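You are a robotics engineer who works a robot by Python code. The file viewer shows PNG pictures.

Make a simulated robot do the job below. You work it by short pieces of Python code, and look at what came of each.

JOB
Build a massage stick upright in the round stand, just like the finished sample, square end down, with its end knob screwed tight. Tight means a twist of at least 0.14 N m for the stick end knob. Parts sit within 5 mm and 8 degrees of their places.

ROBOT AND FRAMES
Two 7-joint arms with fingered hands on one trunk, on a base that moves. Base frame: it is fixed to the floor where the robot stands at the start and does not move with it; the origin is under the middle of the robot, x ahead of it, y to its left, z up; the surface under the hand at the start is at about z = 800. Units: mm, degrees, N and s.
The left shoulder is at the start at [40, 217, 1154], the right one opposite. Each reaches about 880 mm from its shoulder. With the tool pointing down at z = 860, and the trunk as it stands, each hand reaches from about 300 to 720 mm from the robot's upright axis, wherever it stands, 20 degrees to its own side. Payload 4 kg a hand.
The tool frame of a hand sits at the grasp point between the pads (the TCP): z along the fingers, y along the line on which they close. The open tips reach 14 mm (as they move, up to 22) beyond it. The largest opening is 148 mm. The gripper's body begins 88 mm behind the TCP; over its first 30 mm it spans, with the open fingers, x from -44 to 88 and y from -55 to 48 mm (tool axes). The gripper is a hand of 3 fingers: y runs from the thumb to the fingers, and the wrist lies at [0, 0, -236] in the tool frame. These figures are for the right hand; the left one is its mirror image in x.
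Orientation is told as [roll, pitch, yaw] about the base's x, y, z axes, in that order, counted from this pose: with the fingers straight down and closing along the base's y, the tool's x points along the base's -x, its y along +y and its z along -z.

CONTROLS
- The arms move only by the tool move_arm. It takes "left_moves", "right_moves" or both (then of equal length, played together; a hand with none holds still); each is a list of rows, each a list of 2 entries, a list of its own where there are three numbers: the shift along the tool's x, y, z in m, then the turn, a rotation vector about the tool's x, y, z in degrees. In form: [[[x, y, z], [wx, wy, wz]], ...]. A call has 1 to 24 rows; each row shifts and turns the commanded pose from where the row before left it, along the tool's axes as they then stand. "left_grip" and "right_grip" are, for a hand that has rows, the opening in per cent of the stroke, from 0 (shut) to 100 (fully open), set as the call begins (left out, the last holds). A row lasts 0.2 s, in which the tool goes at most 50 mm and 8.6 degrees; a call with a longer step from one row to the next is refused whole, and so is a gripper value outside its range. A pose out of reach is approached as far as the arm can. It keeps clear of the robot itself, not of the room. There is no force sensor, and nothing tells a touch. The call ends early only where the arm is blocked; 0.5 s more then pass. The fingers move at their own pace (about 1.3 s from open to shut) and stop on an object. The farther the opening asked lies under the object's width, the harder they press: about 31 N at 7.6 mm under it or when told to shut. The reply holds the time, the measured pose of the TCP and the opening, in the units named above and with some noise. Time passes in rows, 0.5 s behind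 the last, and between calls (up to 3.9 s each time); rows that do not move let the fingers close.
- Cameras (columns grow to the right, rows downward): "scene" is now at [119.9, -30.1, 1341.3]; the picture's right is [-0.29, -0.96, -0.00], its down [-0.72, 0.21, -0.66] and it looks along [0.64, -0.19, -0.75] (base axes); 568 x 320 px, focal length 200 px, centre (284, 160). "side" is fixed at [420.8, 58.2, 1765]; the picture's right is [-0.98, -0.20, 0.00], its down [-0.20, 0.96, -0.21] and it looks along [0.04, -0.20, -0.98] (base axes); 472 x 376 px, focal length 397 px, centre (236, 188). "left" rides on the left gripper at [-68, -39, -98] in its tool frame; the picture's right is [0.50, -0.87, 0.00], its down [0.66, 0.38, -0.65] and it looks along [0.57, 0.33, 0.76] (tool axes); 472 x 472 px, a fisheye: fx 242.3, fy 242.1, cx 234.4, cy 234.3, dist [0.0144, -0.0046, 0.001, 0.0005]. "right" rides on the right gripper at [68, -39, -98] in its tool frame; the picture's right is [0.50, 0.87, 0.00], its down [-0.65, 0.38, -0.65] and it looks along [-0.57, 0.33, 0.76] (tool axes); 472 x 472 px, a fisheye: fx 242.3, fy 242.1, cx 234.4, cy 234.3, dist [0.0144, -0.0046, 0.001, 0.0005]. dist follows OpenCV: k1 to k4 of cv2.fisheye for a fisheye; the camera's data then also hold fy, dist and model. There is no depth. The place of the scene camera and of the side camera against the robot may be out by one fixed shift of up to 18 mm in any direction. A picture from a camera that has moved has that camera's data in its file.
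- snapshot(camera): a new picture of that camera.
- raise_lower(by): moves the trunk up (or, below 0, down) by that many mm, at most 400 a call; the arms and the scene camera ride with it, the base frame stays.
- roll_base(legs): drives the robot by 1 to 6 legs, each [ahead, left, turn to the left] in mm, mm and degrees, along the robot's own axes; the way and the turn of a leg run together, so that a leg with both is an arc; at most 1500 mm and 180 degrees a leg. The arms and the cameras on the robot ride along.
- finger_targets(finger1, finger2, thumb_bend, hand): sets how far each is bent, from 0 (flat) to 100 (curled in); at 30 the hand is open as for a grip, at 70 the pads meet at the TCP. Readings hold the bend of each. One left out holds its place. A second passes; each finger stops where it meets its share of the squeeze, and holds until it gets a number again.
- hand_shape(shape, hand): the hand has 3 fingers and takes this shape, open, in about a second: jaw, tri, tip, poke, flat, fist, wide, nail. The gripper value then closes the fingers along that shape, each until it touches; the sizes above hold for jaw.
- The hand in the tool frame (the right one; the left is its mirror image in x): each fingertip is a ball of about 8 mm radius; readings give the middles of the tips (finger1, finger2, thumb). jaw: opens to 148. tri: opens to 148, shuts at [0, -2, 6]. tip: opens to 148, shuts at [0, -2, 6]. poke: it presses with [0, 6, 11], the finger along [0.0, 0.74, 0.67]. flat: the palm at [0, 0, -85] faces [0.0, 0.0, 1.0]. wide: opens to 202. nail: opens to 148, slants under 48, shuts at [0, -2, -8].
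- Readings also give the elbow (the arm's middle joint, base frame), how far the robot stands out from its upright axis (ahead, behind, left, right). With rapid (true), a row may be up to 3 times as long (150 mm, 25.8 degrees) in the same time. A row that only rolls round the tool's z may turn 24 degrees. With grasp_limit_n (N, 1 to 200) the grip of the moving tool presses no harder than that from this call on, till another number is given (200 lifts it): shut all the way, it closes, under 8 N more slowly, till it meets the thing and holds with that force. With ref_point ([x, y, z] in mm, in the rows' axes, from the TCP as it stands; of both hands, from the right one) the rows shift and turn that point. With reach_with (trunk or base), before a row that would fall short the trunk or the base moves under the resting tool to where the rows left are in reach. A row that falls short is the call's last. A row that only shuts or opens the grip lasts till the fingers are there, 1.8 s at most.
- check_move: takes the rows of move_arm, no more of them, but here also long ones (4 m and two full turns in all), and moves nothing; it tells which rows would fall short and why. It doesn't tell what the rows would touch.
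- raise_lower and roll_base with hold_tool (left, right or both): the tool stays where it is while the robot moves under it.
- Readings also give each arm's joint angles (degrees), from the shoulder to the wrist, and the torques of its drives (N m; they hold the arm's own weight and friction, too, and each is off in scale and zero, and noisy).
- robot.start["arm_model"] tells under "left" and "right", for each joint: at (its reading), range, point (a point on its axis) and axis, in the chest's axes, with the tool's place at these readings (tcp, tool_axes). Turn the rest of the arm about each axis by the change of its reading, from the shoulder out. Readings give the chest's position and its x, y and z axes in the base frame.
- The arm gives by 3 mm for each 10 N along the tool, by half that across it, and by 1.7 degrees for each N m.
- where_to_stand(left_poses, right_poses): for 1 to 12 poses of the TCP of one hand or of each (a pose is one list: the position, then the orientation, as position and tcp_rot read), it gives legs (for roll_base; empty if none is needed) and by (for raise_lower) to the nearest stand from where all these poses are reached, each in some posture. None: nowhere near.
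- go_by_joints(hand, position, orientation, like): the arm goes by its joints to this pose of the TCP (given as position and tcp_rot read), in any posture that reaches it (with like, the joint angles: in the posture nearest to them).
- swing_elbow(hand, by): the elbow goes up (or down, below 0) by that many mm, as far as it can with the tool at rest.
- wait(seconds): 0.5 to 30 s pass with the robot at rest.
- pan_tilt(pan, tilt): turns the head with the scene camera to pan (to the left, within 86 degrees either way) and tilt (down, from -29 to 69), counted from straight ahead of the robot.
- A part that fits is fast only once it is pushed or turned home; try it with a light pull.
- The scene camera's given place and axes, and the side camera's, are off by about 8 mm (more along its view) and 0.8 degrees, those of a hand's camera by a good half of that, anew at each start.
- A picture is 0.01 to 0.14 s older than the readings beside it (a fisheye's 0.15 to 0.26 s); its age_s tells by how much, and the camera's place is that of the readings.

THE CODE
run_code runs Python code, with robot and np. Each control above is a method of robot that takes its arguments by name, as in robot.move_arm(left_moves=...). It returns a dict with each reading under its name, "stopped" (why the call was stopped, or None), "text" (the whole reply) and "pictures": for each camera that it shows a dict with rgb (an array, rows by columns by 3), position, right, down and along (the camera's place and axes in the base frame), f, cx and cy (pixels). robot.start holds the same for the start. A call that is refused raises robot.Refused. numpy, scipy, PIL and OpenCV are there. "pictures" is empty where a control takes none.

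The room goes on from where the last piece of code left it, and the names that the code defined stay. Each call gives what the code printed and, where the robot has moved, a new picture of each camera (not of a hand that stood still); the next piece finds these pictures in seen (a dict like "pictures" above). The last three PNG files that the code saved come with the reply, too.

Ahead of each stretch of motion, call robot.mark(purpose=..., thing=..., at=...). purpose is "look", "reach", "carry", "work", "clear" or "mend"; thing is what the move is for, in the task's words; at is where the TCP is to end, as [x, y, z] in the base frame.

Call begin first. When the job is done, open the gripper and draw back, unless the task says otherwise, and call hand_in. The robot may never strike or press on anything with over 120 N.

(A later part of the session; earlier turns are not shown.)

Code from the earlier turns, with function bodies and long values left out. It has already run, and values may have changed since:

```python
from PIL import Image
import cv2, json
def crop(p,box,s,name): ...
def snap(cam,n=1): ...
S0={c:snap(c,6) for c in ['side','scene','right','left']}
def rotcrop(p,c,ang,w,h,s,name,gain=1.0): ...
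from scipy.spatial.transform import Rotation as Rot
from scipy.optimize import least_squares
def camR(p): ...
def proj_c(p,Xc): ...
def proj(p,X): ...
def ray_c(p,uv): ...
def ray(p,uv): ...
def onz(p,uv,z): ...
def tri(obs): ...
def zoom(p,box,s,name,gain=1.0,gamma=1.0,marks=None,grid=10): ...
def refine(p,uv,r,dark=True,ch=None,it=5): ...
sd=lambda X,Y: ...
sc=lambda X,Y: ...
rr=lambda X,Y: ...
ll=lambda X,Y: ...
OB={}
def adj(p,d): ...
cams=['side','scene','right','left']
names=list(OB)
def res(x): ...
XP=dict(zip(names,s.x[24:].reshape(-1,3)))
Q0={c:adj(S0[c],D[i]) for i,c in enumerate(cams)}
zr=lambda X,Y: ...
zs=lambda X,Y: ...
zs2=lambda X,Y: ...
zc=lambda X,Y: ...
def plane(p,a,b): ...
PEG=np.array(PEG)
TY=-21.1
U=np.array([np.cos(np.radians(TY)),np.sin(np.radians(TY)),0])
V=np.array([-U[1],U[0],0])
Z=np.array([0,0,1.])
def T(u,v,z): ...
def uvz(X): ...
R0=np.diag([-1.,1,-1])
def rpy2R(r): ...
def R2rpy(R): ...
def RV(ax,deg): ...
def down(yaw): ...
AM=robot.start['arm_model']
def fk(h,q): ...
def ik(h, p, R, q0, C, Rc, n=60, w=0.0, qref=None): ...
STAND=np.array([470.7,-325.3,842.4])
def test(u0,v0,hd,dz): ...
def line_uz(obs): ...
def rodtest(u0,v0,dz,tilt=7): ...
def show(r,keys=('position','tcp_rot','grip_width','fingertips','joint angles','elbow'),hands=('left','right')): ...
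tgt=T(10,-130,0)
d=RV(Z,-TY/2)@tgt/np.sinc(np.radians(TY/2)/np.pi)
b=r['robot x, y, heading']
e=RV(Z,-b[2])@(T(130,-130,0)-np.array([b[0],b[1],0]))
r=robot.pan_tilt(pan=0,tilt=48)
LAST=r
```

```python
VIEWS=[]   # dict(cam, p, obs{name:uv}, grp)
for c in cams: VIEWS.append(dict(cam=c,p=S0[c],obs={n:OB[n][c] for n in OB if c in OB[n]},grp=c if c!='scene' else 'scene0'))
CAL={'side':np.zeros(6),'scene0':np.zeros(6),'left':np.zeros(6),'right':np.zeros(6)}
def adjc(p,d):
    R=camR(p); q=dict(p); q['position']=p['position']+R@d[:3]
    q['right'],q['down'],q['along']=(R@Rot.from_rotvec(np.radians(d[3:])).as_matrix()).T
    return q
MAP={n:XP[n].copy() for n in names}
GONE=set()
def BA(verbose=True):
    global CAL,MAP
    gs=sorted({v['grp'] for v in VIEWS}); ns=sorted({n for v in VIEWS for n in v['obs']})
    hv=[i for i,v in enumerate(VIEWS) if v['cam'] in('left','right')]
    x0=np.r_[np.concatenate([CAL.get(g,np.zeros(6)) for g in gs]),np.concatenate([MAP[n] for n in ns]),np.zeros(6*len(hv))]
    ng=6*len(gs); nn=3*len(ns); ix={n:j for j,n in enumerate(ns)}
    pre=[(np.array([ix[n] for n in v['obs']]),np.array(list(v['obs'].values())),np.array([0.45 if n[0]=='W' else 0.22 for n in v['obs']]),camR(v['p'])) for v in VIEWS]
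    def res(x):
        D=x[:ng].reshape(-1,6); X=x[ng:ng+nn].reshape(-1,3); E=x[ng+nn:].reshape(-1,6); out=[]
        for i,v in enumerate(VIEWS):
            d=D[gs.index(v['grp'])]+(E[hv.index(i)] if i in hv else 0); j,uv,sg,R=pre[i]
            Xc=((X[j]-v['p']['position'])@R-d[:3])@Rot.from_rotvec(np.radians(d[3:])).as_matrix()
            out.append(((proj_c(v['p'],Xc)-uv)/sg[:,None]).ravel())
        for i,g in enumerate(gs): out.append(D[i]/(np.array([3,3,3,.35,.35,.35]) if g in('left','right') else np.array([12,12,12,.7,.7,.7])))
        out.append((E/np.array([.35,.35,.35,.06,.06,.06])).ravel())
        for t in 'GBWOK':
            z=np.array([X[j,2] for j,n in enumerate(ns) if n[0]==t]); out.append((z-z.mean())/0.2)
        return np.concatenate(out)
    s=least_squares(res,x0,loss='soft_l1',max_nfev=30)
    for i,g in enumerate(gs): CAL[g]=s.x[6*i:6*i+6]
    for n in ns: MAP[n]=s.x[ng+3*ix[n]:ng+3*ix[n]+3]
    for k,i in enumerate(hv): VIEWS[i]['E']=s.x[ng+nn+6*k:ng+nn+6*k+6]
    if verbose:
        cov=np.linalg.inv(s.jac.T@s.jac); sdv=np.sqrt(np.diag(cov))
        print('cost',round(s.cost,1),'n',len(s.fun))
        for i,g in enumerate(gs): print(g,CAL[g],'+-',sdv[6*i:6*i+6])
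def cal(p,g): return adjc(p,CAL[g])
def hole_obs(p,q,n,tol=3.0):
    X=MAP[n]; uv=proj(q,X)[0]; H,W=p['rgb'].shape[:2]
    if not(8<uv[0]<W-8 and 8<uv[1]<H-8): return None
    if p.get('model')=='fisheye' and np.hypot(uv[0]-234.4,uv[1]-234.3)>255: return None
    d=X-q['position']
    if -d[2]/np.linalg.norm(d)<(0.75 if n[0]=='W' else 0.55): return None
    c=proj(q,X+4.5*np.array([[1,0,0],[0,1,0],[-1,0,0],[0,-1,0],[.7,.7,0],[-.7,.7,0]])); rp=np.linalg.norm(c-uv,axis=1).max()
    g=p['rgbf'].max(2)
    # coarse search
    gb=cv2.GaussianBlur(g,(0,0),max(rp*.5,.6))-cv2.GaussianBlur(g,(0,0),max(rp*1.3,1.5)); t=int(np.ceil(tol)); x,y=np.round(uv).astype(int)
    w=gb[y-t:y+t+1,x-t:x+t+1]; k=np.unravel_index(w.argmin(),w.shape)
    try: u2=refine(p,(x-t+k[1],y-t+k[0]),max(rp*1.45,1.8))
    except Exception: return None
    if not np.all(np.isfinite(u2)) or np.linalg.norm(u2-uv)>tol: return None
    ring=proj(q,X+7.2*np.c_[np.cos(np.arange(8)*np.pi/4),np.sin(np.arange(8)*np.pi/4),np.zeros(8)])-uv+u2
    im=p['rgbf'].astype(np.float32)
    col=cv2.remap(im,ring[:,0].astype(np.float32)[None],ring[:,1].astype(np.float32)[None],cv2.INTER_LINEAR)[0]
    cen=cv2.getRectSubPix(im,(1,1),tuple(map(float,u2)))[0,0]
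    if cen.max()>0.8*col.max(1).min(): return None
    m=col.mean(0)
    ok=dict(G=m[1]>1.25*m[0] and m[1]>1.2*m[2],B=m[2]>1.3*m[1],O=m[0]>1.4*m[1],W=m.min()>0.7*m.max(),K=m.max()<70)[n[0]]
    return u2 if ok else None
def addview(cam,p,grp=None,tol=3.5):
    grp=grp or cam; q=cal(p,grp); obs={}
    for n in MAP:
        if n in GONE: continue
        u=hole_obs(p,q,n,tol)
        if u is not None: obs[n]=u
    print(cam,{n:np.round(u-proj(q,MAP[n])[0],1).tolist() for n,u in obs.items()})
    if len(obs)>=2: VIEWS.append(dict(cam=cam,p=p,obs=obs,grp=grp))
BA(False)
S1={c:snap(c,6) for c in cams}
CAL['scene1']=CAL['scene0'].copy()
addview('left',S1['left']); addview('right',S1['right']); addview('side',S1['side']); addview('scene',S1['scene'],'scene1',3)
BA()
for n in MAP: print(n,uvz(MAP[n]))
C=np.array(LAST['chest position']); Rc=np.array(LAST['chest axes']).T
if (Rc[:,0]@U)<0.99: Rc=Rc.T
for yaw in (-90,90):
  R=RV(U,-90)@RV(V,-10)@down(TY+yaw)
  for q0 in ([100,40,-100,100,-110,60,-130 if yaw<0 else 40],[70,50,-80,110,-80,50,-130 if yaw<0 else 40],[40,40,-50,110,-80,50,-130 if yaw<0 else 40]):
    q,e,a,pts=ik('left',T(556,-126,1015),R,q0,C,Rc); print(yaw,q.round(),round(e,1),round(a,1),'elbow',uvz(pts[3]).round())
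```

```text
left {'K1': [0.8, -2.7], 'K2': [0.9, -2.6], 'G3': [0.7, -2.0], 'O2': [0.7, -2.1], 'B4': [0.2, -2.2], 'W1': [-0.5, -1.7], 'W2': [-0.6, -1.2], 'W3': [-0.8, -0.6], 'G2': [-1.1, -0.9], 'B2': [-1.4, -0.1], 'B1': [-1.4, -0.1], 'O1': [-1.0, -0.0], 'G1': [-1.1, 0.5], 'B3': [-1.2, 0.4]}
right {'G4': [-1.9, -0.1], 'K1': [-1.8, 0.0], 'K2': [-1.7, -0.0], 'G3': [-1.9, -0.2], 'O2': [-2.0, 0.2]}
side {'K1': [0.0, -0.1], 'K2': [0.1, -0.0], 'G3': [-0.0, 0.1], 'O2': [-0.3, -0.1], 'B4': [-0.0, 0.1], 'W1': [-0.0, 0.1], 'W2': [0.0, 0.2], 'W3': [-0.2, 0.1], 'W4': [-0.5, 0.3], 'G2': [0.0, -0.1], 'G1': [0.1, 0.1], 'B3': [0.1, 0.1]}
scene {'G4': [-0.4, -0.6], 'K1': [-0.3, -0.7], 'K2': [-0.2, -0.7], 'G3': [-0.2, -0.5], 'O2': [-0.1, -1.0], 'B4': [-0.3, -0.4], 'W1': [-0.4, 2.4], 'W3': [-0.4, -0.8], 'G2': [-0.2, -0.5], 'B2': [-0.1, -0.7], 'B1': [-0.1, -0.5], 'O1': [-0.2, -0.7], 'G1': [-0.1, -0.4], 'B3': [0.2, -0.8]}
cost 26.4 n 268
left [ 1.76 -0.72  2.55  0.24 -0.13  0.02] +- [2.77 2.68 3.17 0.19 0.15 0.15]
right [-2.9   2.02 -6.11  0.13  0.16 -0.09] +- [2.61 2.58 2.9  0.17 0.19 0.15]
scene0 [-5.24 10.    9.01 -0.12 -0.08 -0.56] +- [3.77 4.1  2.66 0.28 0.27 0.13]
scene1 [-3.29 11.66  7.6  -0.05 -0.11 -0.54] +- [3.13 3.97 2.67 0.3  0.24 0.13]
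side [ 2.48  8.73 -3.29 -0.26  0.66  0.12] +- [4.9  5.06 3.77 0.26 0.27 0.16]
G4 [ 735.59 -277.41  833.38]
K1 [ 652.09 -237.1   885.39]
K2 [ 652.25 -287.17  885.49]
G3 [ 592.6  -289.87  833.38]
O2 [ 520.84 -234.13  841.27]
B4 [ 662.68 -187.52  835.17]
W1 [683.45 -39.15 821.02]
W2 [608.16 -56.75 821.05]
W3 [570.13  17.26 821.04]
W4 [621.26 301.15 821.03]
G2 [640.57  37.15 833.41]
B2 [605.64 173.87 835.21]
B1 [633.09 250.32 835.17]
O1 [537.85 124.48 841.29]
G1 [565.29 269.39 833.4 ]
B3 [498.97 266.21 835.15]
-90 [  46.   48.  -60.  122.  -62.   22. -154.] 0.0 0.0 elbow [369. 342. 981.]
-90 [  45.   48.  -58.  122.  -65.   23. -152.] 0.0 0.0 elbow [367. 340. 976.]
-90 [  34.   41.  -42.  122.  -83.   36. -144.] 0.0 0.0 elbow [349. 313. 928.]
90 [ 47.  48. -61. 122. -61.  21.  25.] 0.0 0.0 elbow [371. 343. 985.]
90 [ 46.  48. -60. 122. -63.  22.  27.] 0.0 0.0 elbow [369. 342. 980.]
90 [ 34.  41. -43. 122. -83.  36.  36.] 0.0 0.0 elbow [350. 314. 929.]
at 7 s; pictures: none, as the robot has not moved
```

```python
CMD={}
def meas(h,r=None):
    r=r or LAST; return np.array(r[h+'_position'],float),rpy2R(r[h+'_tcp_rot'])
for h in('left','right'): CMD[h]=meas(h)
def dense(start,wps,blend=30):
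    # polyline in position and orientation with rounded corners; returns dense samples and a cost length in rows
    P=[start[0]]+[np.array(w[0],float) for w in wps]; Rs=[start[1]]+[w[1] for w in wps]
    bl=[0]+[(w[2] if len(w)>2 else blend) for w in wps]
    def lerp(a,b,t): return (a[0]+(b[0]-a[0])*t, Rot.from_rotvec(Rot.from_matrix(b[1]@a[1].T).as_rotvec()*t).as_matrix()@a[1])
    K=list(zip(P,Rs)); out=[K[0]]; n=len(K)
    for i in range(1,n):
        if i<n-1 and bl[i]>0:
            f0=min(.5,bl[i]/max(np.linalg.norm(P[i]-P[i-1]),1e-6)); f1=min(.5,bl[i]/max(np.linalg.norm(P[i+1]-P[i]),1e-6))
            a=lerp(K[i],K[i-1],f0); b=lerp(K[i],K[i+1],f1); s=out[-1]
            out+=[lerp(s,a,t) for t in np.linspace(0,1,21)[1:]]
            out+=[lerp(lerp(a,K[i],t),lerp(K[i],b,t),t) for t in np.linspace(0,1,21)[1:]]
        else:
            s=out[-1]; out+=[lerp(s,K[i],t) for t in np.linspace(0,1,21)[1:]]
    return out,lerp
def sample(start,wps,vmax=44,wmax=7.5,n=None,nmin=1):
    D,lerp=dense(start,wps)
    c=[0]
    for a,b in zip(D[:-1],D[1:]):
        rv=np.degrees(Rot.from_matrix(a[1].T@b[1]).as_rotvec())
        c.append(c[-1]+max(np.linalg.norm(b[0]-a[0])/vmax,np.linalg.norm(rv)/wmax,1e-9))
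    c=np.array(c); L=c[-1]
    def prof(n):
        w=np.ones(n)
        if n>=4: w[0]=.5; w[-1]=.35; w[-2]=.7
        return w
    if n is None:
        n=nmin
        while prof(n).sum()<L: n+=1
        return n
    s=np.cumsum(prof(n)); s=s/s[-1]*L; out=[]
    for x in s:
        i=min(np.searchsorted(c,x),len(c)-1); i=max(i,1); out.append(lerp(D[i-1],D[i],np.clip((x-c[i-1])/(c[i]-c[i-1]),0,1)))
    return out
def torows(start,poses):
    rows=[]; p,R=start
    for p2,R2 in poses:
        rows.append([(R.T@(p2-p)/1000).tolist(),np.degrees(Rot.from_matrix(R.T@R2).as_rotvec()).tolist()]); p,R=p2,R2
    return rows
LOG=[]
def go(left=None,right=None,lg=None,rg=None,vmax=44,wmax=7.5,hold=0,pre=0,nmin=1,quiet=False,**kw):
    global LAST
    W={h:w for h,w in(('left',left),('right',right)) if w is not None}
    W={h:(w if len(w) else [CMD[h]]) for h,w in W.items()}
    n=max(sample(CMD[h],w,vmax,wmax,nmin=nmin) for h,w in W.items())
    PS={h:[CMD[h]]*pre+sample(CMD[h],w,vmax,wmax,n) for h,w in W.items()}
    for h in PS: PS[h]+=[PS[h][-1]]*hold
    N=n+hold+pre
    for k in range(0,N,24):
        a=dict(kw)
        for h in PS: a[h+'_moves']=torows(CMD[h],PS[h][k:k+24])
        if k==0:
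            if lg is not None: a['left_grip']=float(lg)
            if rg is not None: a['right_grip']=float(rg)
        r=robot.move_arm(**a); LAST=r
        for h in PS: CMD[h]=PS[h][k:k+24][-1]
        if r['stopped']: print('STOPPED',r['stopped']); print(r['text']); break
    for h in PS:
        p,R=meas(h); e=uvz(p-CMD[h][0]); er=uvz(np.degrees(Rot.from_matrix(R@CMD[h][1].T).as_rotvec())); LOG.append((h,p,e,er))
        if not quiet: print(h,'rows',N,'at',uvz(p),'err',e,er,'w',r[h+'_grip_width'],'q',np.round(r[h+'_joint angles']),'elbow',uvz(r[h+'_elbow']).round(),'chest z',r['chest position'][2],'t',r['t'])
    return r
def check(h,wps):
    r=robot.check_move(**{h+'_moves':torows(CMD[h],[w[:2] for w in wps])}); print(r['text'])
for yaw in(-90,90):
    Rg=RV(V,-10)@down(TY+yaw)
    check('left',[(T(700,0,910),Rg),(T(721,0,838),Rg),(T(700,0,900),Rg),(T(620,-60,1020),RV(U,-45)@Rg),(T(556,-130,1090),RV(U,-90)@Rg),(T(556,-130,1025),RV(U,-90)@Rg)])
```

```text
every row is in reach
left fingertips at the last pose, as now bent (base frame): [[510.0, -334.0, 1097.0], [510.0, -335.0, 955.0], [389.0, -311.0, 1025.0]]
every row is in reach
left fingertips at the last pose, as now bent (base frame): [[429.0, -319.0, 954.0], [429.0, -318.0, 1096.0], [550.0, -342.0, 1026.0]]
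at 7 s; pictures: scene, side
```

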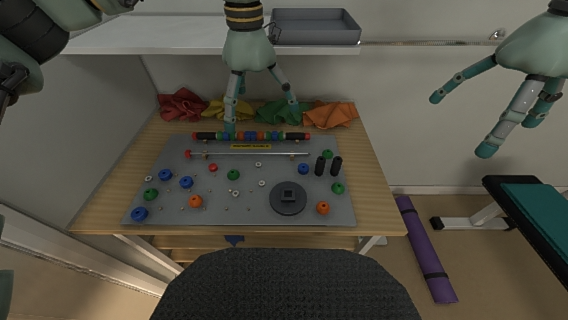

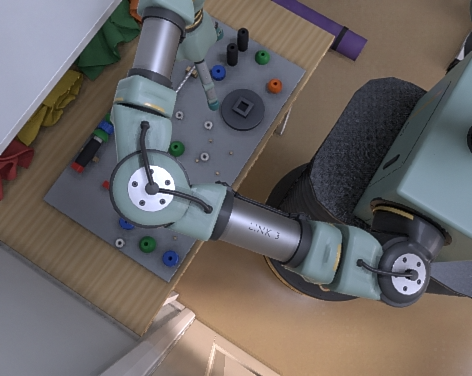

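```python
TILT=8
Rg=RV(V,-TILT)@down(TY-90)
ROD=T(722.5,5,830.5)
robot.mark(purpose='reach',thing='the rod of the massage stick',at=ROD.tolist())
r=go(left=[(ROD-Rg[:,2]*75,Rg)],right=[(np.r_[MAP['K2'][:2],935],down(TY+15))],lg=25,rg=30,vmax=35)
show(r)
S2={c:snap(c,6) for c in cams}
addview('left',S2['left'],tol=6); addview('right',S2['right'],tol=7); BA()
zoom(S2['left'],(0,0,472,472),2.5,'a.png',1.5,grid=20)
zoom(S2['right'],(0,0,472,472),2.5,'b.png',1.7,grid=20)
```

```text
left rows 14 at [709.16   5.25 906.  ] err [-2.9   0.25  1.23] [ 0.  -0.2  0.3] w 38.4 q [  98.   27. -106.   88. -115.   89. -145.] elbow [ 507.  222. 1194.] chest z 1151.1 t 10.9
right rows 14 at [ 651.13 -285.22  937.6 ] err [-1.11  1.96  2.6 ] [-0.19 -0.05 -0.3 ] w 45.9 q [  87.   32.  -82.   96. -133.  120.   97.] elbow [ 492. -514. 1143.] chest z 1151.1 t 10.9
t 10.9 stopped None base [73.0, -165.8, -21.2] chest [79.7, -169.5, 1151.1]
left uvz [709.16   5.25 906.  ] rot [8.2, 0.0, -110.8] w 38.4 tips [[-22.4, 13.2, 5.2], [22.2, 12.8, 5.5], [0.5, -27.2, 5.8]] q [98.4, 26.7, -105.6, 87.9, -115.4, 88.7, -144.7] elbow [ 507.  222. 1194.]
right uvz [ 651.13 -285.22  937.6 ] rot [-0.2, 0.0, -6.4] w 45.9 tips [[26.0, 14.7, 5.7], [-26.3, 14.9, 4.8], [-0.4, -30.4, 6.0]] q [87.4, 32.3, -81.5, 95.8, -132.9, 120.3, 97.4] elbow [ 492. -514. 1143.]
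left {'O1': [0.0, 3.8]}
right {'K1': [-0.1, 0.3], 'K2': [0.1, 0.6], 'G3': [-0.3, 0.8], 'O2': [-0.7, 1.2]}
cost 28.4 n 282
left [ 0.07 -1.41  2.14  0.32 -0.14 -0.07] +- [2.24 2.76 3.02 0.19 0.15 0.14]
right [-4.29  2.83 -5.23  0.12  0.24 -0.13] +- [2.61 2.46 2.76 0.13 0.12 0.13]
scene0 [-6.33  9.59  9.5  -0.11 -0.09 -0.61] +- [3.74 4.1  2.71 0.28 0.27 0.12]
scene1 [-3.93 10.9   8.23 -0.04 -0.15 -0.59] +- [3.1  3.91 2.7  0.29 0.24 0.12]
side [ 1.83 10.2  -4.26 -0.2   0.59  0.07] +- [4.76 5.01 3.65 0.26 0.26 0.15]
at 11 s; pictures: scene, right, left, side, a.png, b.png
```

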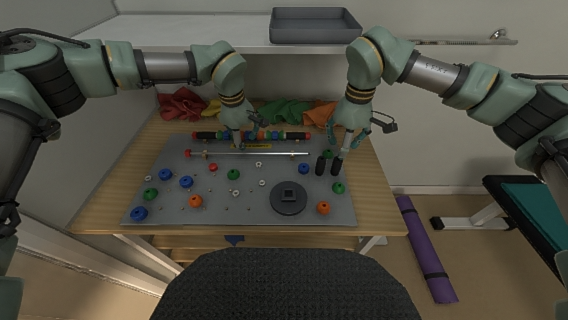

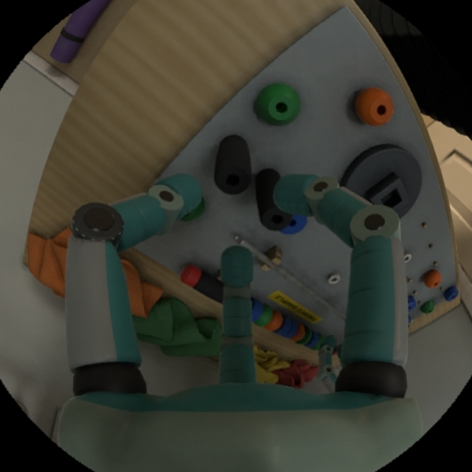

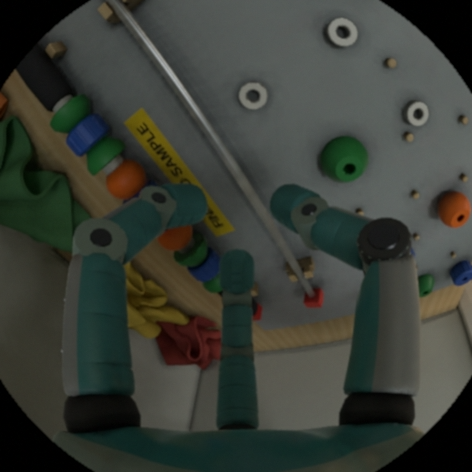

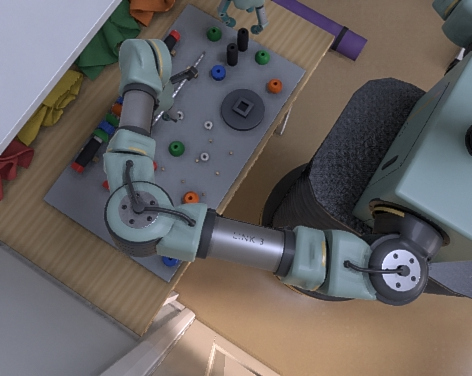

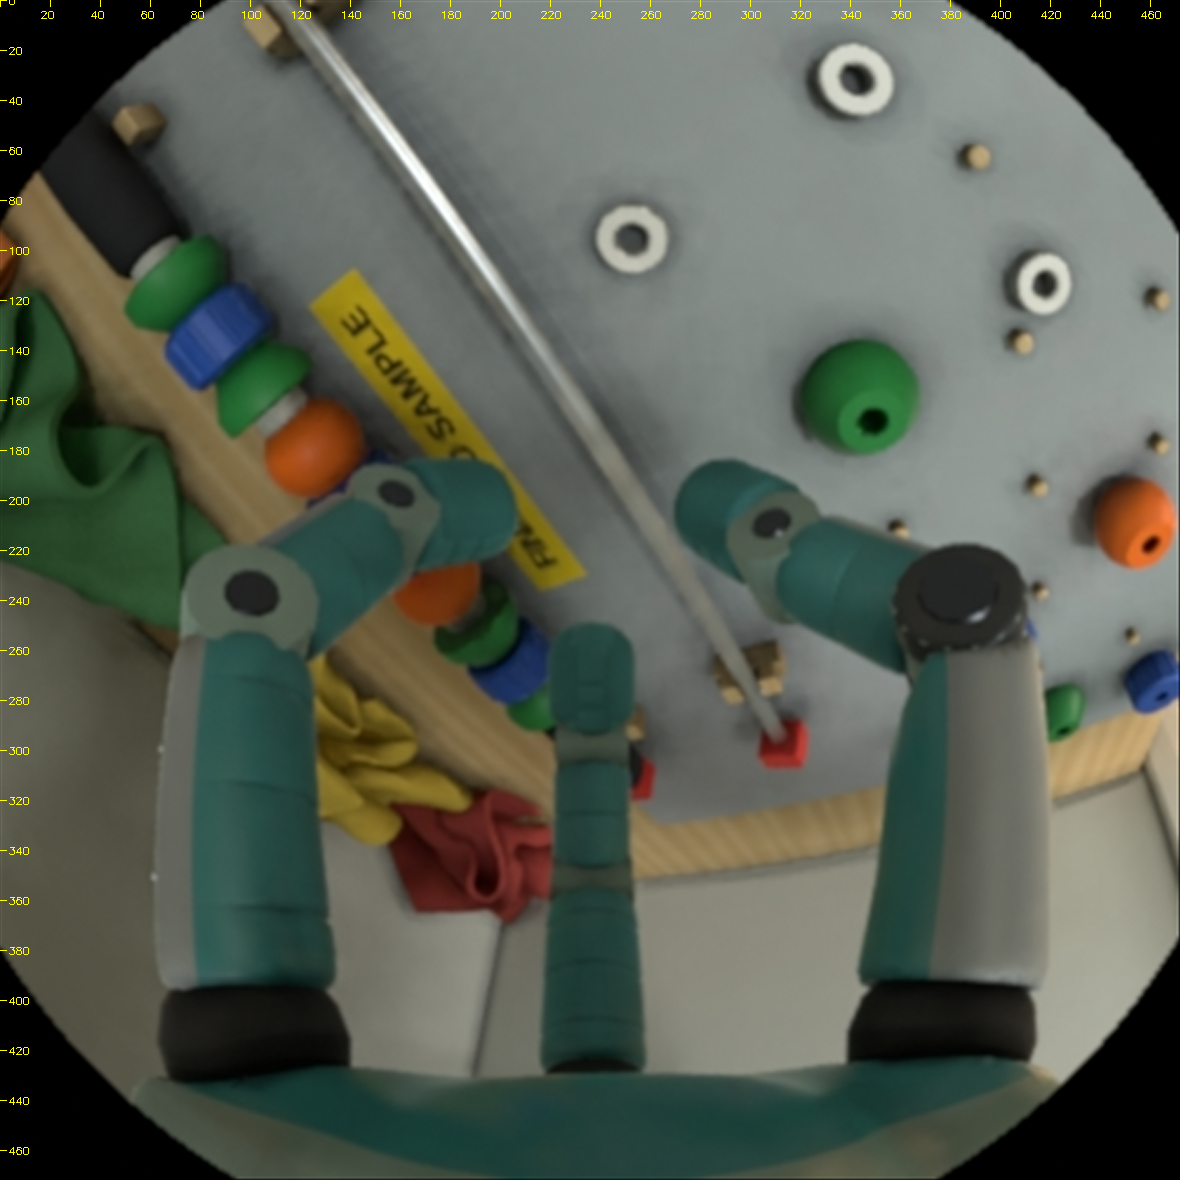

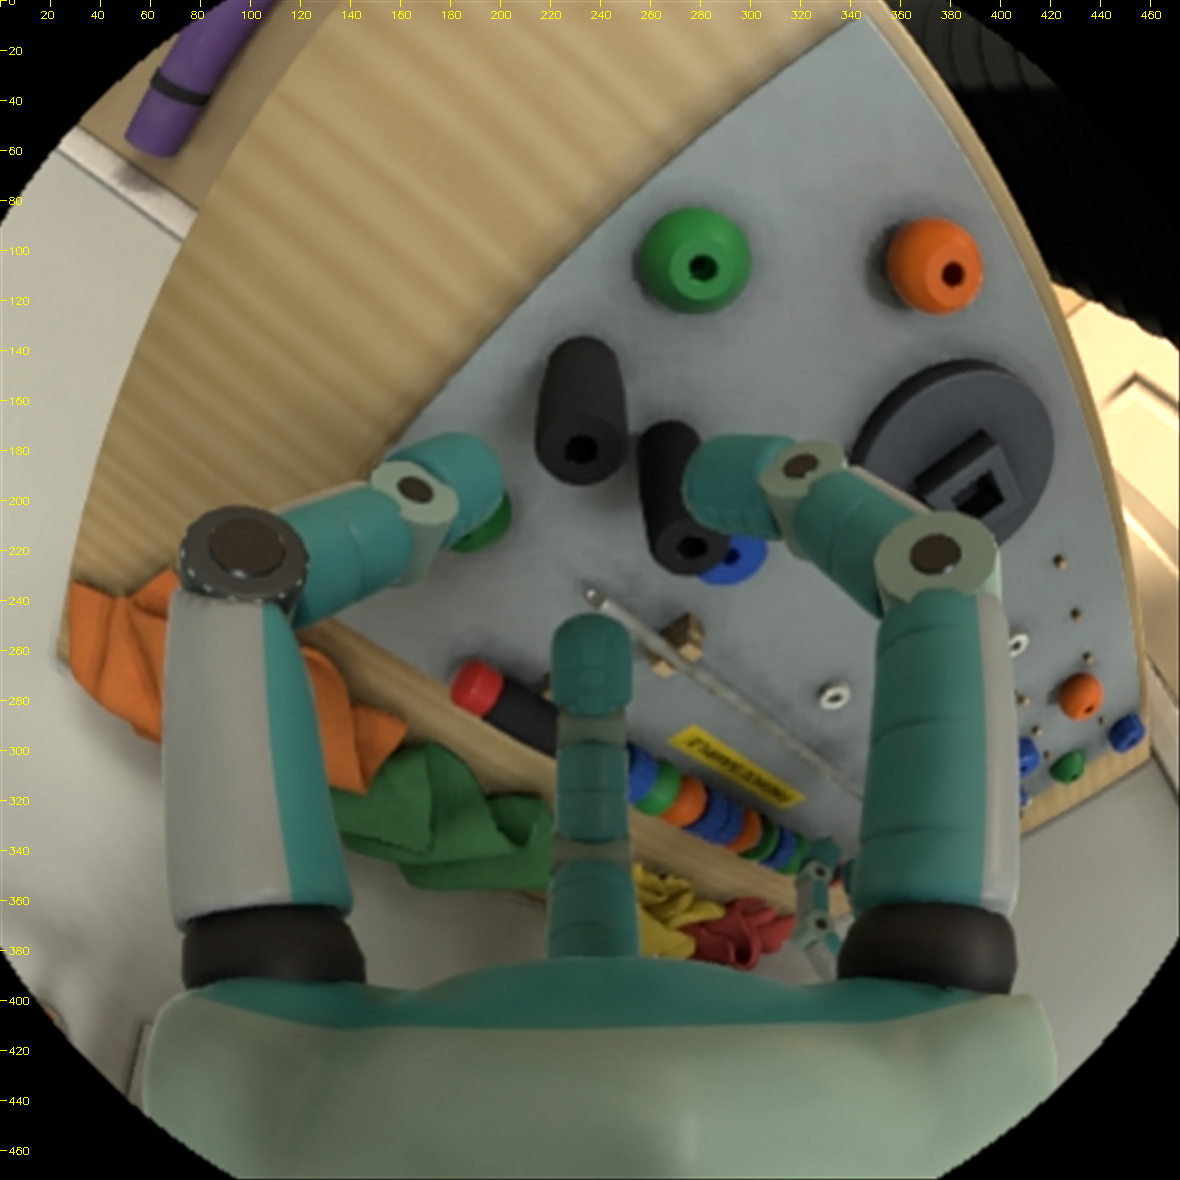

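```python
import inspect
man={'W1':(252.5,95.5),'W2':(342.5,31.5),'W3':(417.5,113.5),'G2':(349,168.3),'O1':(460.3,217.5)}
q=cal(S2['left'],'left')
obs={n:refine(S2['left'],uv,r_) for (n,uv),r_ in zip(man.items(),[9,9,7,8,5.5])}
print({n:(u,u-proj(q,MAP[n])[0]) for n,u in obs.items()})
VIEWS.append(dict(cam='left',p=S2['left'],obs=obs,grp='left'))
def BA(verbose=True):
    global CAL,MAP
    gs=sorted({v['grp'] for v in VIEWS}); ns=sorted({n for v in VIEWS for n in v['obs']})
    hv=[i for i,v in enumerate(VIEWS) if v['cam'] in('left','right')]
    x0=np.r_[np.concatenate([CAL.get(g,np.zeros(6)) for g in gs]),np.concatenate([MAP[n] for n in ns]),np.concatenate([VIEWS[i].get('E',np.zeros(6)) for i in hv])]
    ng=6*len(gs); nn=3*len(ns); ix={n:j for j,n in enumerate(ns)}
    pre=[(np.array([ix[n] for n in v['obs']]),np.array(list(v['obs'].values())),np.array([0.45 if n[0]=='W' else 0.25 for n in v['obs']]),camR(v['p'])) for v in VIEWS]
    def res(x):
        D=x[:ng].reshape(-1,6); X=x[ng:ng+nn].reshape(-1,3); E=x[ng+nn:].reshape(-1,6); out=[]
        for i,v in enumerate(VIEWS):
            d=D[gs.index(v['grp'])]+(E[hv.index(i)] if i in hv else 0); j,uv,sg,R=pre[i]
            Xc=((X[j]-v['p']['position'])@R-d[:3])@Rot.from_rotvec(np.radians(d[3:])).as_matrix()
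            e=((proj_c(v['p'],Xc)-uv)/sg[:,None]).ravel(); out.append(e/(1+(e/2)**2)**.25)
        for i,g in enumerate(gs): out.append(D[i]/(np.array([5,5,5,.4,.4,.4]) if g in('left','right') else np.array([12,12,12,.7,.7,.7])))
        out.append((E/np.array([.35,.35,.35,.07,.07,.07])).ravel())
        for t in 'GBWOK':
            z=np.array([X[j,2] for j,n in enumerate(ns) if n[0]==t]); out.append((z-z.mean())/0.2)
        return np.concatenate(out)
    s=least_squares(res,x0,max_nfev=25)
    for i,g in enumerate(gs): CAL[g]=s.x[6*i:6*i+6]
    for n in ns: MAP[n]=s.x[ng+3*ix[n]:ng+3*ix[n]+3]
    for k,i in enumerate(hv): VIEWS[i]['E']=s.x[ng+nn+6*k:ng+nn+6*k+6]
    if verbose:
        cov=np.linalg.inv(s.jac.T@s.jac); sdv=np.sqrt(np.diag(cov))
        print('cost',round(s.cost,1),'n',len(s.fun))
        for i,g in enumerate(gs): print(g,CAL[g],'+-',sdv[6*i:6*i+6])
def vq(i):
    v=VIEWS[i]; return adjc(v['p'],CAL[v['grp']]+v.get('E',0))
VIEWS[:]=[v for v in VIEWS]
for v in VIEWS:
    if v['grp']=='scene1': v['obs'].pop('W1',None)
BA()
for n in MAP: print(n,uvz(MAP[n]))
for i,v in enumerate(VIEWS): print(v['grp'],v.get('E'),np.abs([proj(vq(i),MAP[n])[0]-u for n,u in v['obs'].items()]).max().round(2))
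# fingertips drawn with the fitted cameras
ims=[]
for h in('left','right'):
    p,R=meas(h); tips=np.array(LAST[h+'_fingertips']); q=cal(S2[h],h); pts=[]
    for t in tips:
        c=p+R@t; d=c-q['position']; d/=np.linalg.norm(d); a=np.cross(d,Z); a/=np.linalg.norm(a); b=np.cross(d,a)
        pts+=[c]+[c+8*(np.cos(k)*a+np.sin(k)*b) for k in np.linspace(0,2*np.pi,24,endpoint=False)]
    ims.append(zoom(S2[h],(140,160,340,300),5,None,1.7,marks=proj(q,np.array(pts))))
Image.fromarray(np.vstack(ims)).save('a.png')
```

```text
{'W1': (array([253.22,  95.02]), array([3.89, 2.53])), 'W2': (array([343.01,  31.38]), array([4.44, 3.27])), 'W3': (array([417.88, 113.46]), array([2.65, 3.  ])), 'G2': (array([349.27, 168.17]), array([3.07, 2.29])), 'O1': (array([460.09, 217.66]), array([1.19, 1.57]))}
cost 20.0 n 296
left [-2.17 -1.14  2.41  0.28 -0.07 -0.13] +- [0.59 2.43 2.25 0.17 0.11 0.11]
right [-3.56  4.47 -4.21  0.14  0.31 -0.19] +- [0.96 2.26 2.43 0.11 0.11 0.11]
scene0 [-7.47  9.23  9.36 -0.12 -0.17 -0.67] +- [3.39 3.89 2.69 0.29 0.26 0.09]
scene1 [-5.73  9.68  8.32 -0.12 -0.18 -0.67] +- [2.76 3.68 2.69 0.3  0.24 0.1 ]
side [ 1.45 11.32 -4.99 -0.22  0.54 -0.03] +- [4.47 4.5  3.46 0.25 0.26 0.11]
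G4 [ 738.85 -274.49  832.22]
K1 [ 654.87 -234.27  884.44]
K2 [ 655.24 -284.5   884.52]
G3 [ 595.47 -287.41  832.2 ]
O2 [ 523.4  -231.51  840.21]
B4 [ 665.43 -184.52  834.12]
W1 [686.11 -35.75 819.98]
W2 [610.36 -53.44 820.  ]
W3 [572.03  20.66 819.99]
W4 [622.51 305.37 819.99]
G2 [642.63  40.72 832.24]
B2 [607.19 177.7  834.16]
B1 [634.48 254.42 834.14]
O1 [539.32 128.02 840.24]
G1 [566.49 273.38 832.26]
B3 [499.97 270.   834.11]
side None 0.24
scene0 None 0.24
right [-0.05 -0.1   0.11  0.04 -0.02 -0.  ] 0.39
left [-0.11  0.01 -0.13  0.01 -0.01 -0.04] 0.25
left [ 0.13  0.05  0.1  -0.01  0.02  0.04] 0.16
right [ 0.04  0.17  0.01 -0.06  0.02  0.01] 0.12
side None 0.32
scene1 None 0.17
right [-0.01 -0.05 -0.14  0.02  0.01 -0.01] 0.18
left [-0.03 -0.07  0.04  0.01 -0.01 -0.  ] 0.08
at 11 s; pictures: a.png
```

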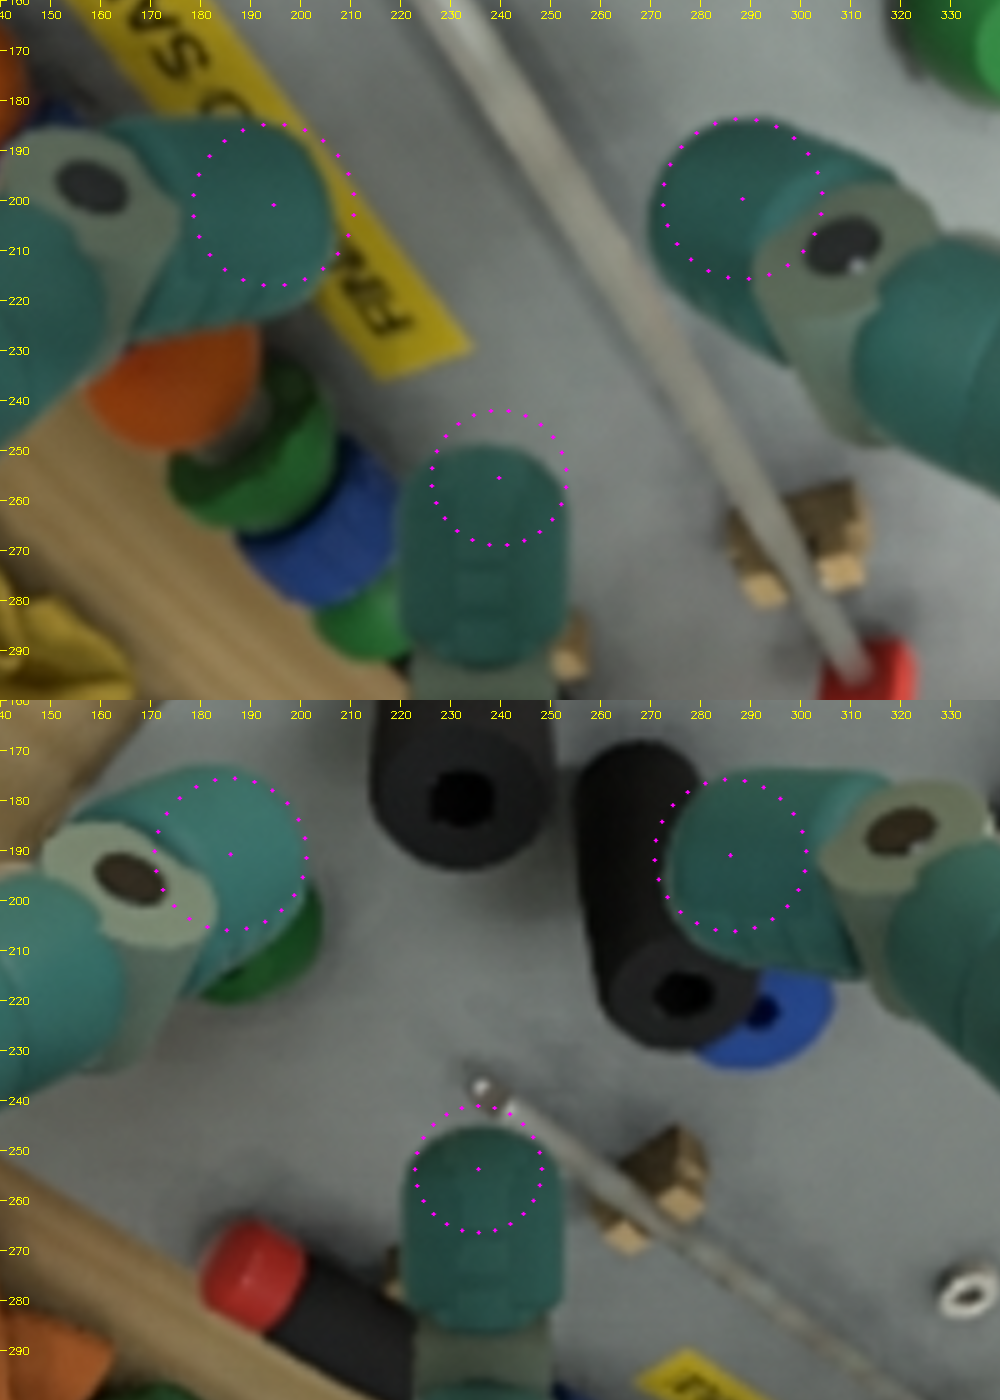

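```python
MNT={}
for h in('left','right'):
    p,R=meas(h,robot.start); c=robot.start['pictures'][h]; print(h,'start',R.T@(c['position']-p),(R.T@camR(c)).T.round(3).tolist())
    p,R=meas(h); c=LAST['pictures'][h]; print(h,'reply',R.T@(c['position']-p),(R.T@camR(c)).T.round(3).tolist())
    c=S2[h]; print(h,'snap',R.T@(c['position']-p),(R.T@camR(c)).T.round(3).tolist())
    c=seen[h]; print(h,'seen',R.T@(c['position']-p),(R.T@camR(c)).T.round(3).tolist())
    c=snap(h); print(h,'now',R.T@(c['position']-p),(R.T@camR(c)).T.round(3).tolist())
zoom(S2['left'],(280,250,345,315),14,'a.png',1.7)
zoom(S2['right'],(335,135,430,230),11,'b.png',2.2,0.8)
zoom(S2['right'],(220,220,290,280),12,'c.png',2.0,0.9)
```

```text
left start [-69.5  -40.35 -97.15] [[0.5, -0.866, -0.004], [0.653, 0.38, -0.656], [0.569, 0.326, 0.755]]
Traceback (most recent call last):
  File "code14", line 5, in <module>
    p,R=meas(h); c=LAST['pictures'][h]; print(h,'reply',R.T@(c['position']-p),(R.T@camR(c)).T.round(3).tolist())
                   ~~~~~~~~~~~~~~~~^^^
KeyError: 'left'
at 11 s; pictures: none, as the robot has not moved
```

```python
print(LAST['pictures'].keys(), seen.keys())
for h in('left','right'):
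    p,R=meas(h,robot.start); c=robot.start['pictures'][h]; print(h,'start',R.T@(c['position']-p),(R.T@camR(c)).T.round(3).tolist())
    p,R=meas(h)
    c=S2[h]; print(h,'snap',R.T@(c['position']-p),(R.T@camR(c)).T.round(3).tolist())
    if h in seen: c=seen[h]; print(h,'seen',R.T@(c['position']-p),(R.T@camR(c)).T.round(3).tolist())
    c=snap(h); print(h,'now',R.T@(c['position']-p),(R.T@camR(c)).T.round(3).tolist())
zoom(S2['left'],(280,250,345,315),14,'a.png',1.7)
zoom(S2['right'],(335,135,430,230),11,'b.png',2.2,0.8)
zoom(S2['right'],(220,220,290,280),12,'c.png',2.0,0.9)
```

```text
dict_keys([]) dict_keys(['scene', 'right', 'left', 'side'])
left start [-69.5  -40.35 -97.15] [[0.5, -0.866, -0.004], [0.653, 0.38, -0.656], [0.569, 0.326, 0.755]]
left snap [-67.35 -37.91 -97.5 ] [[0.502, -0.865, -0.003], [0.654, 0.382, -0.653], [0.566, 0.326, 0.757]]
left seen [-67.35 -37.91 -97.5 ] [[0.502, -0.865, -0.003], [0.654, 0.382, -0.653], [0.566, 0.326, 0.757]]
left now [-67.35 -37.91 -97.5 ] [[0.502, -0.865, -0.003], [0.654, 0.382, -0.653], [0.566, 0.326, 0.757]]
right start [ 69.27 -39.23 -98.25] [[0.5, 0.866, 0.001], [-0.655, 0.378, -0.654], [-0.567, 0.326, 0.756]]
right snap [ 69.33 -38.   -96.57] [[0.499, 0.866, -0.0], [-0.655, 0.378, -0.654], [-0.567, 0.327, 0.756]]
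right seen [ 69.33 -38.   -96.57] [[0.499, 0.866, -0.0], [-0.655, 0.378, -0.654], [-0.567, 0.327, 0.756]]
right now [ 69.33 -38.   -96.57] [[0.499, 0.866, -0.0], [-0.655, 0.378, -0.654], [-0.567, 0.327, 0.756]]
at 11 s; pictures: a.png, b.png, c.png
```

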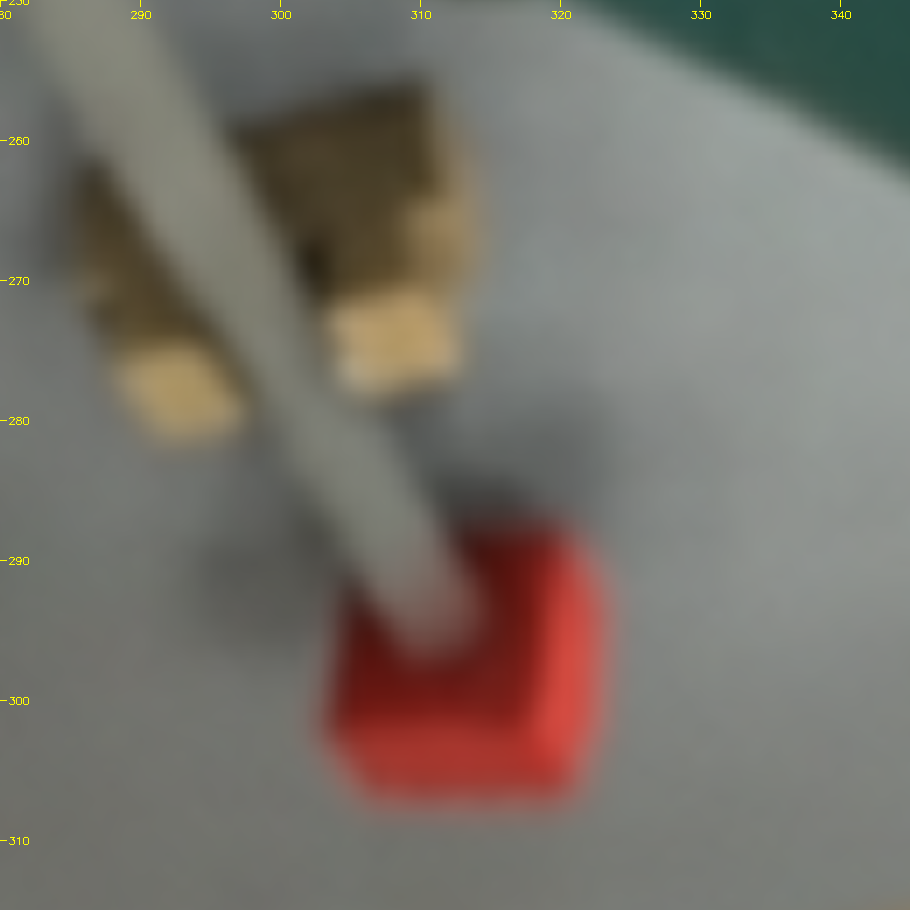

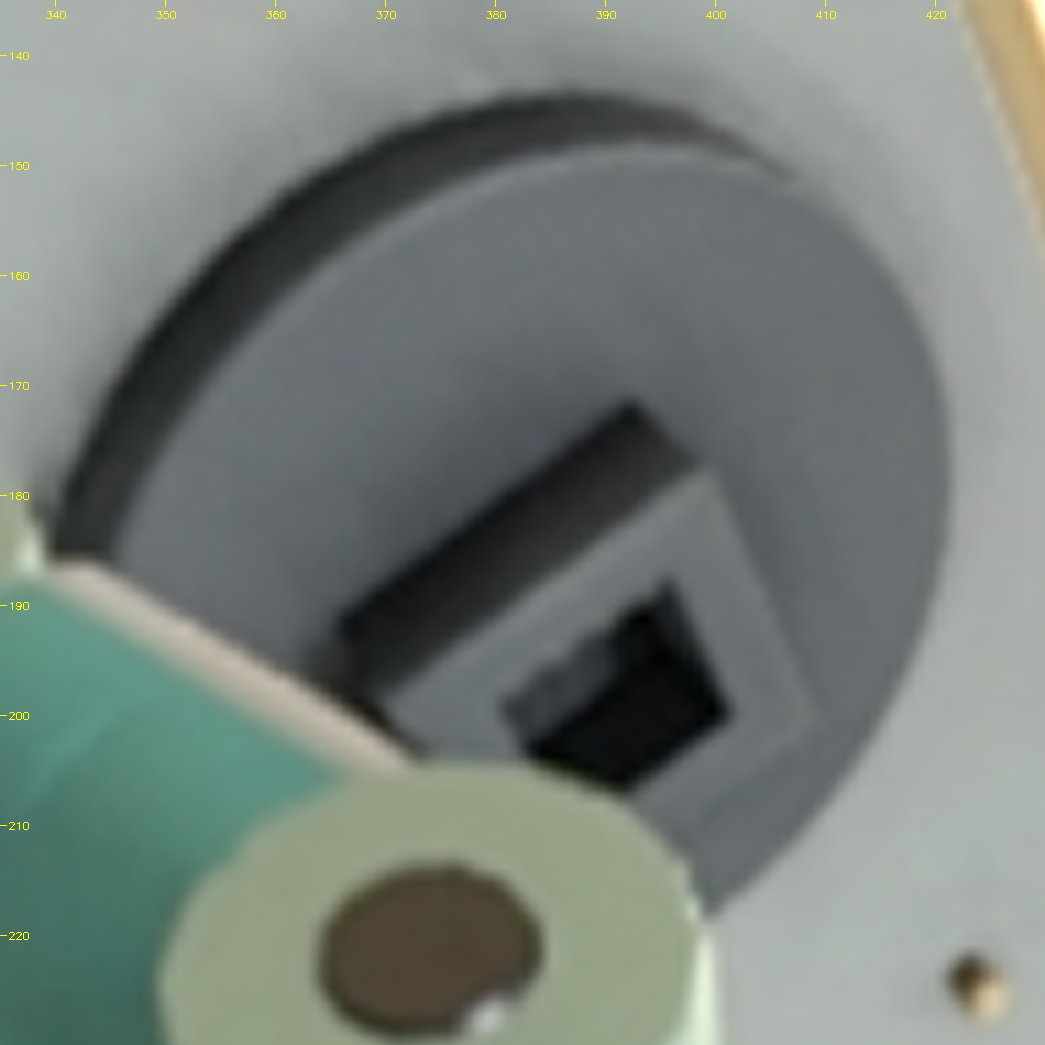

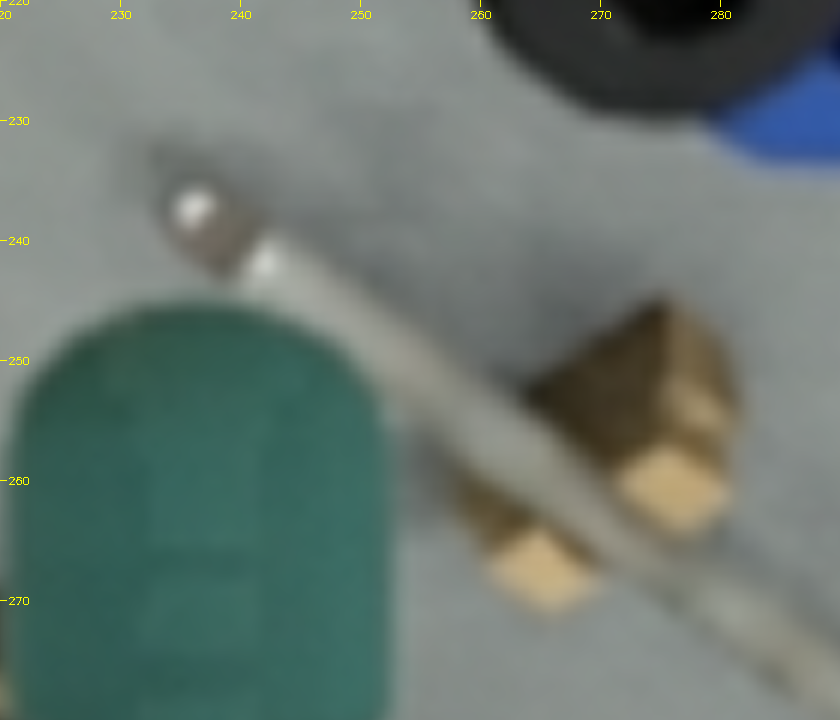

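```python
ca=np.radians(40.85)
def mount(h):
    s=1 if h=='right' else -1
    f=np.array([-s*0.866,0.5,0]); al=f*np.sin(ca)+np.array([0,0,np.cos(ca)]); dn=f*np.cos(ca)-np.array([0,0,np.sin(ca)])
    return np.array([s*68.1,-39.3,-97.7]),np.array([np.cross(dn,al),dn,al]).T
def tcp(h,p=None):
    p=p or robot.snapshot(camera=h)['pictures'][h]
    m,Rm=mount(h); R=camR(p)@Rm.T; u,s,vt=np.linalg.svd(R); R=u@vt
    return p['position']-R@m,R
for h in('left','right'):
    p,R=tcp(h); print(h,uvz(p),R2rpy(R),'vs cmd',uvz(p-CMD[h][0]),uvz(np.degrees(Rot.from_matrix(R@CMD[h][1].T).as_rotvec())))
def samp(im,uv):
    uv=np.asarray(uv,np.float32); sh=uv.shape[:-1]
    o=cv2.remap(im.astype(np.float32),uv[...,0].reshape(1,-1),uv[...,1].reshape(1,-1),cv2.INTER_CUBIC)
    return o.reshape(sh+o.shape[2:])
def edge(im,uv,nrm,w=2.5,sign=0):
    # strongest edge along nrm near uv; returns points and strengths
    ts=np.arange(-w-.75,w+.751,.125); P=uv[:,None]+ts[None,:,None]*nrm[:,None]
    tg=np.c_[-nrm[:,1],nrm[:,0]][:,None]
    v=(samp(im,P)*2+samp(im,P+.7*tg)+samp(im,P-.7*tg))/4
    g=v[:,8:]-v[:,:-8]; t=ts[4:-4]
    if g.ndim==3: g=np.linalg.norm(g,axis=2)
    else: g=np.abs(g) if sign==0 else g*sign
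    out=[];st=[]
    for gi in g:
        k=gi.argmax(); a=k;b=k
        while a>0 and gi[a-1]>.6*gi[k]: a-=1
        while b<len(gi)-1 and gi[b+1]>.6*gi[k]: b+=1
        ww=gi[a:b+1]-.6*gi[k]+1e-9; out.append((ww*t[a:b+1]).sum()/ww.sum()); st.append(gi[k] if 0<k<len(gi)-1 else 0)
    return uv+np.array(out)[:,None]*nrm,np.array(st)
def efit(model,x0,views,iters=(3,2,1.5),prior=None,minst=6):
    # model(x,q,k) -> points (n,3), tangents (n,3); views: list of (q,image,sign)
    x=np.array(x0,float)
    for w in iters:
        T_=[]
        for k,(q,im,sg) in enumerate(views):
            X,Tn=model(x,q,k); uv=proj(q,X); t=proj(q,X+.05*Tn)-uv; t/=np.linalg.norm(t,axis=1)[:,None]; n=np.c_[-t[:,1],t[:,0]]
            e,st=edge(im,uv,n,w,sg); T_.append((e,n,st>minst))
        def res(x):
            o=[(((proj(q,model(x,q,k)[0])-T_[k][0])*T_[k][1]).sum(1))*T_[k][2] for k,(q,im,sg) in enumerate(views)]
            return np.concatenate(o+([0.3*(x-np.array(x0))/np.array(prior)] if prior is not None else []))
        s=least_squares(res,x,loss='cauchy',f_scale=.35); x=s.x
    return x,np.median(np.abs(s.fun)),T_
def rodsil(A,B,r,q,ts):
    d=(B-A)/np.linalg.norm(B-A); X=A+np.outer(ts,d); w=X-q['position']; n=np.cross(d,w); n/=np.linalg.norm(n,axis=1)[:,None]
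    return np.r_[X+r*n,X-r*n],np.r_[np.tile(d,(len(ts),1)),np.tile(-d,(len(ts),1))]
print([ (i,v['grp']) for i,v in enumerate(VIEWS)])
def rodm(x,q,k): return rodsil(T(x[0],-200,x[1]),T(x[2],200,x[3]),x[4],q,[np.r_[np.arange(90,320,6),np.arange(365,395,5)],np.arange(70,300,6),np.r_[np.arange(5,40,4),np.arange(70,200,6)],np.arange(70,300,8)][k])
vs=[(vq(i),VIEWS[i]['p']['rgbf'],0) for i in(9,4,8,2)]
x,m,T_=efit(rodm,[726,830,724.5,830,4],vs,iters=(4,3,2)); print('rod',x,m); RODX=x
a=zoom(S2['left'],(100,0,340,310),3,None,1.5,marks=proj(vs[0][0],rodm(x,vs[0][0],0)[0]))
b=zoom(S1['left'],(90,0,330,160),3,None,1.5,marks=proj(vs[1][0],rodm(x,vs[1][0],1)[0]))
c=zoom(S2['right'],(220,220,364,310),5,None,1.5,marks=proj(vs[2][0],rodm(x,vs[2][0],2)[0]))
Image.fromarray(np.hstack([a,np.vstack([b,c])])).save('a.png')
```

```text
left [710.42   5.93 905.87] [   8.      0.04 -110.96] vs cmd [-1.64  0.93  1.1 ] [ 0.04 -0.    0.14]
right [ 649.63 -284.31  936.46] [-0.2   0.01 -6.44] vs cmd [-2.62  2.86  1.46] [-0.19 -0.04 -0.34]
[(0, 'side'), (1, 'scene0'), (2, 'right'), (3, 'left'), (4, 'left'), (5, 'right'), (6, 'side'), (7, 'scene1'), (8, 'right'), (9, 'left')]
rod [726.84 830.1  721.87 832.49   3.78] 0.14917739431407057
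at 11 s; pictures: a.png
```

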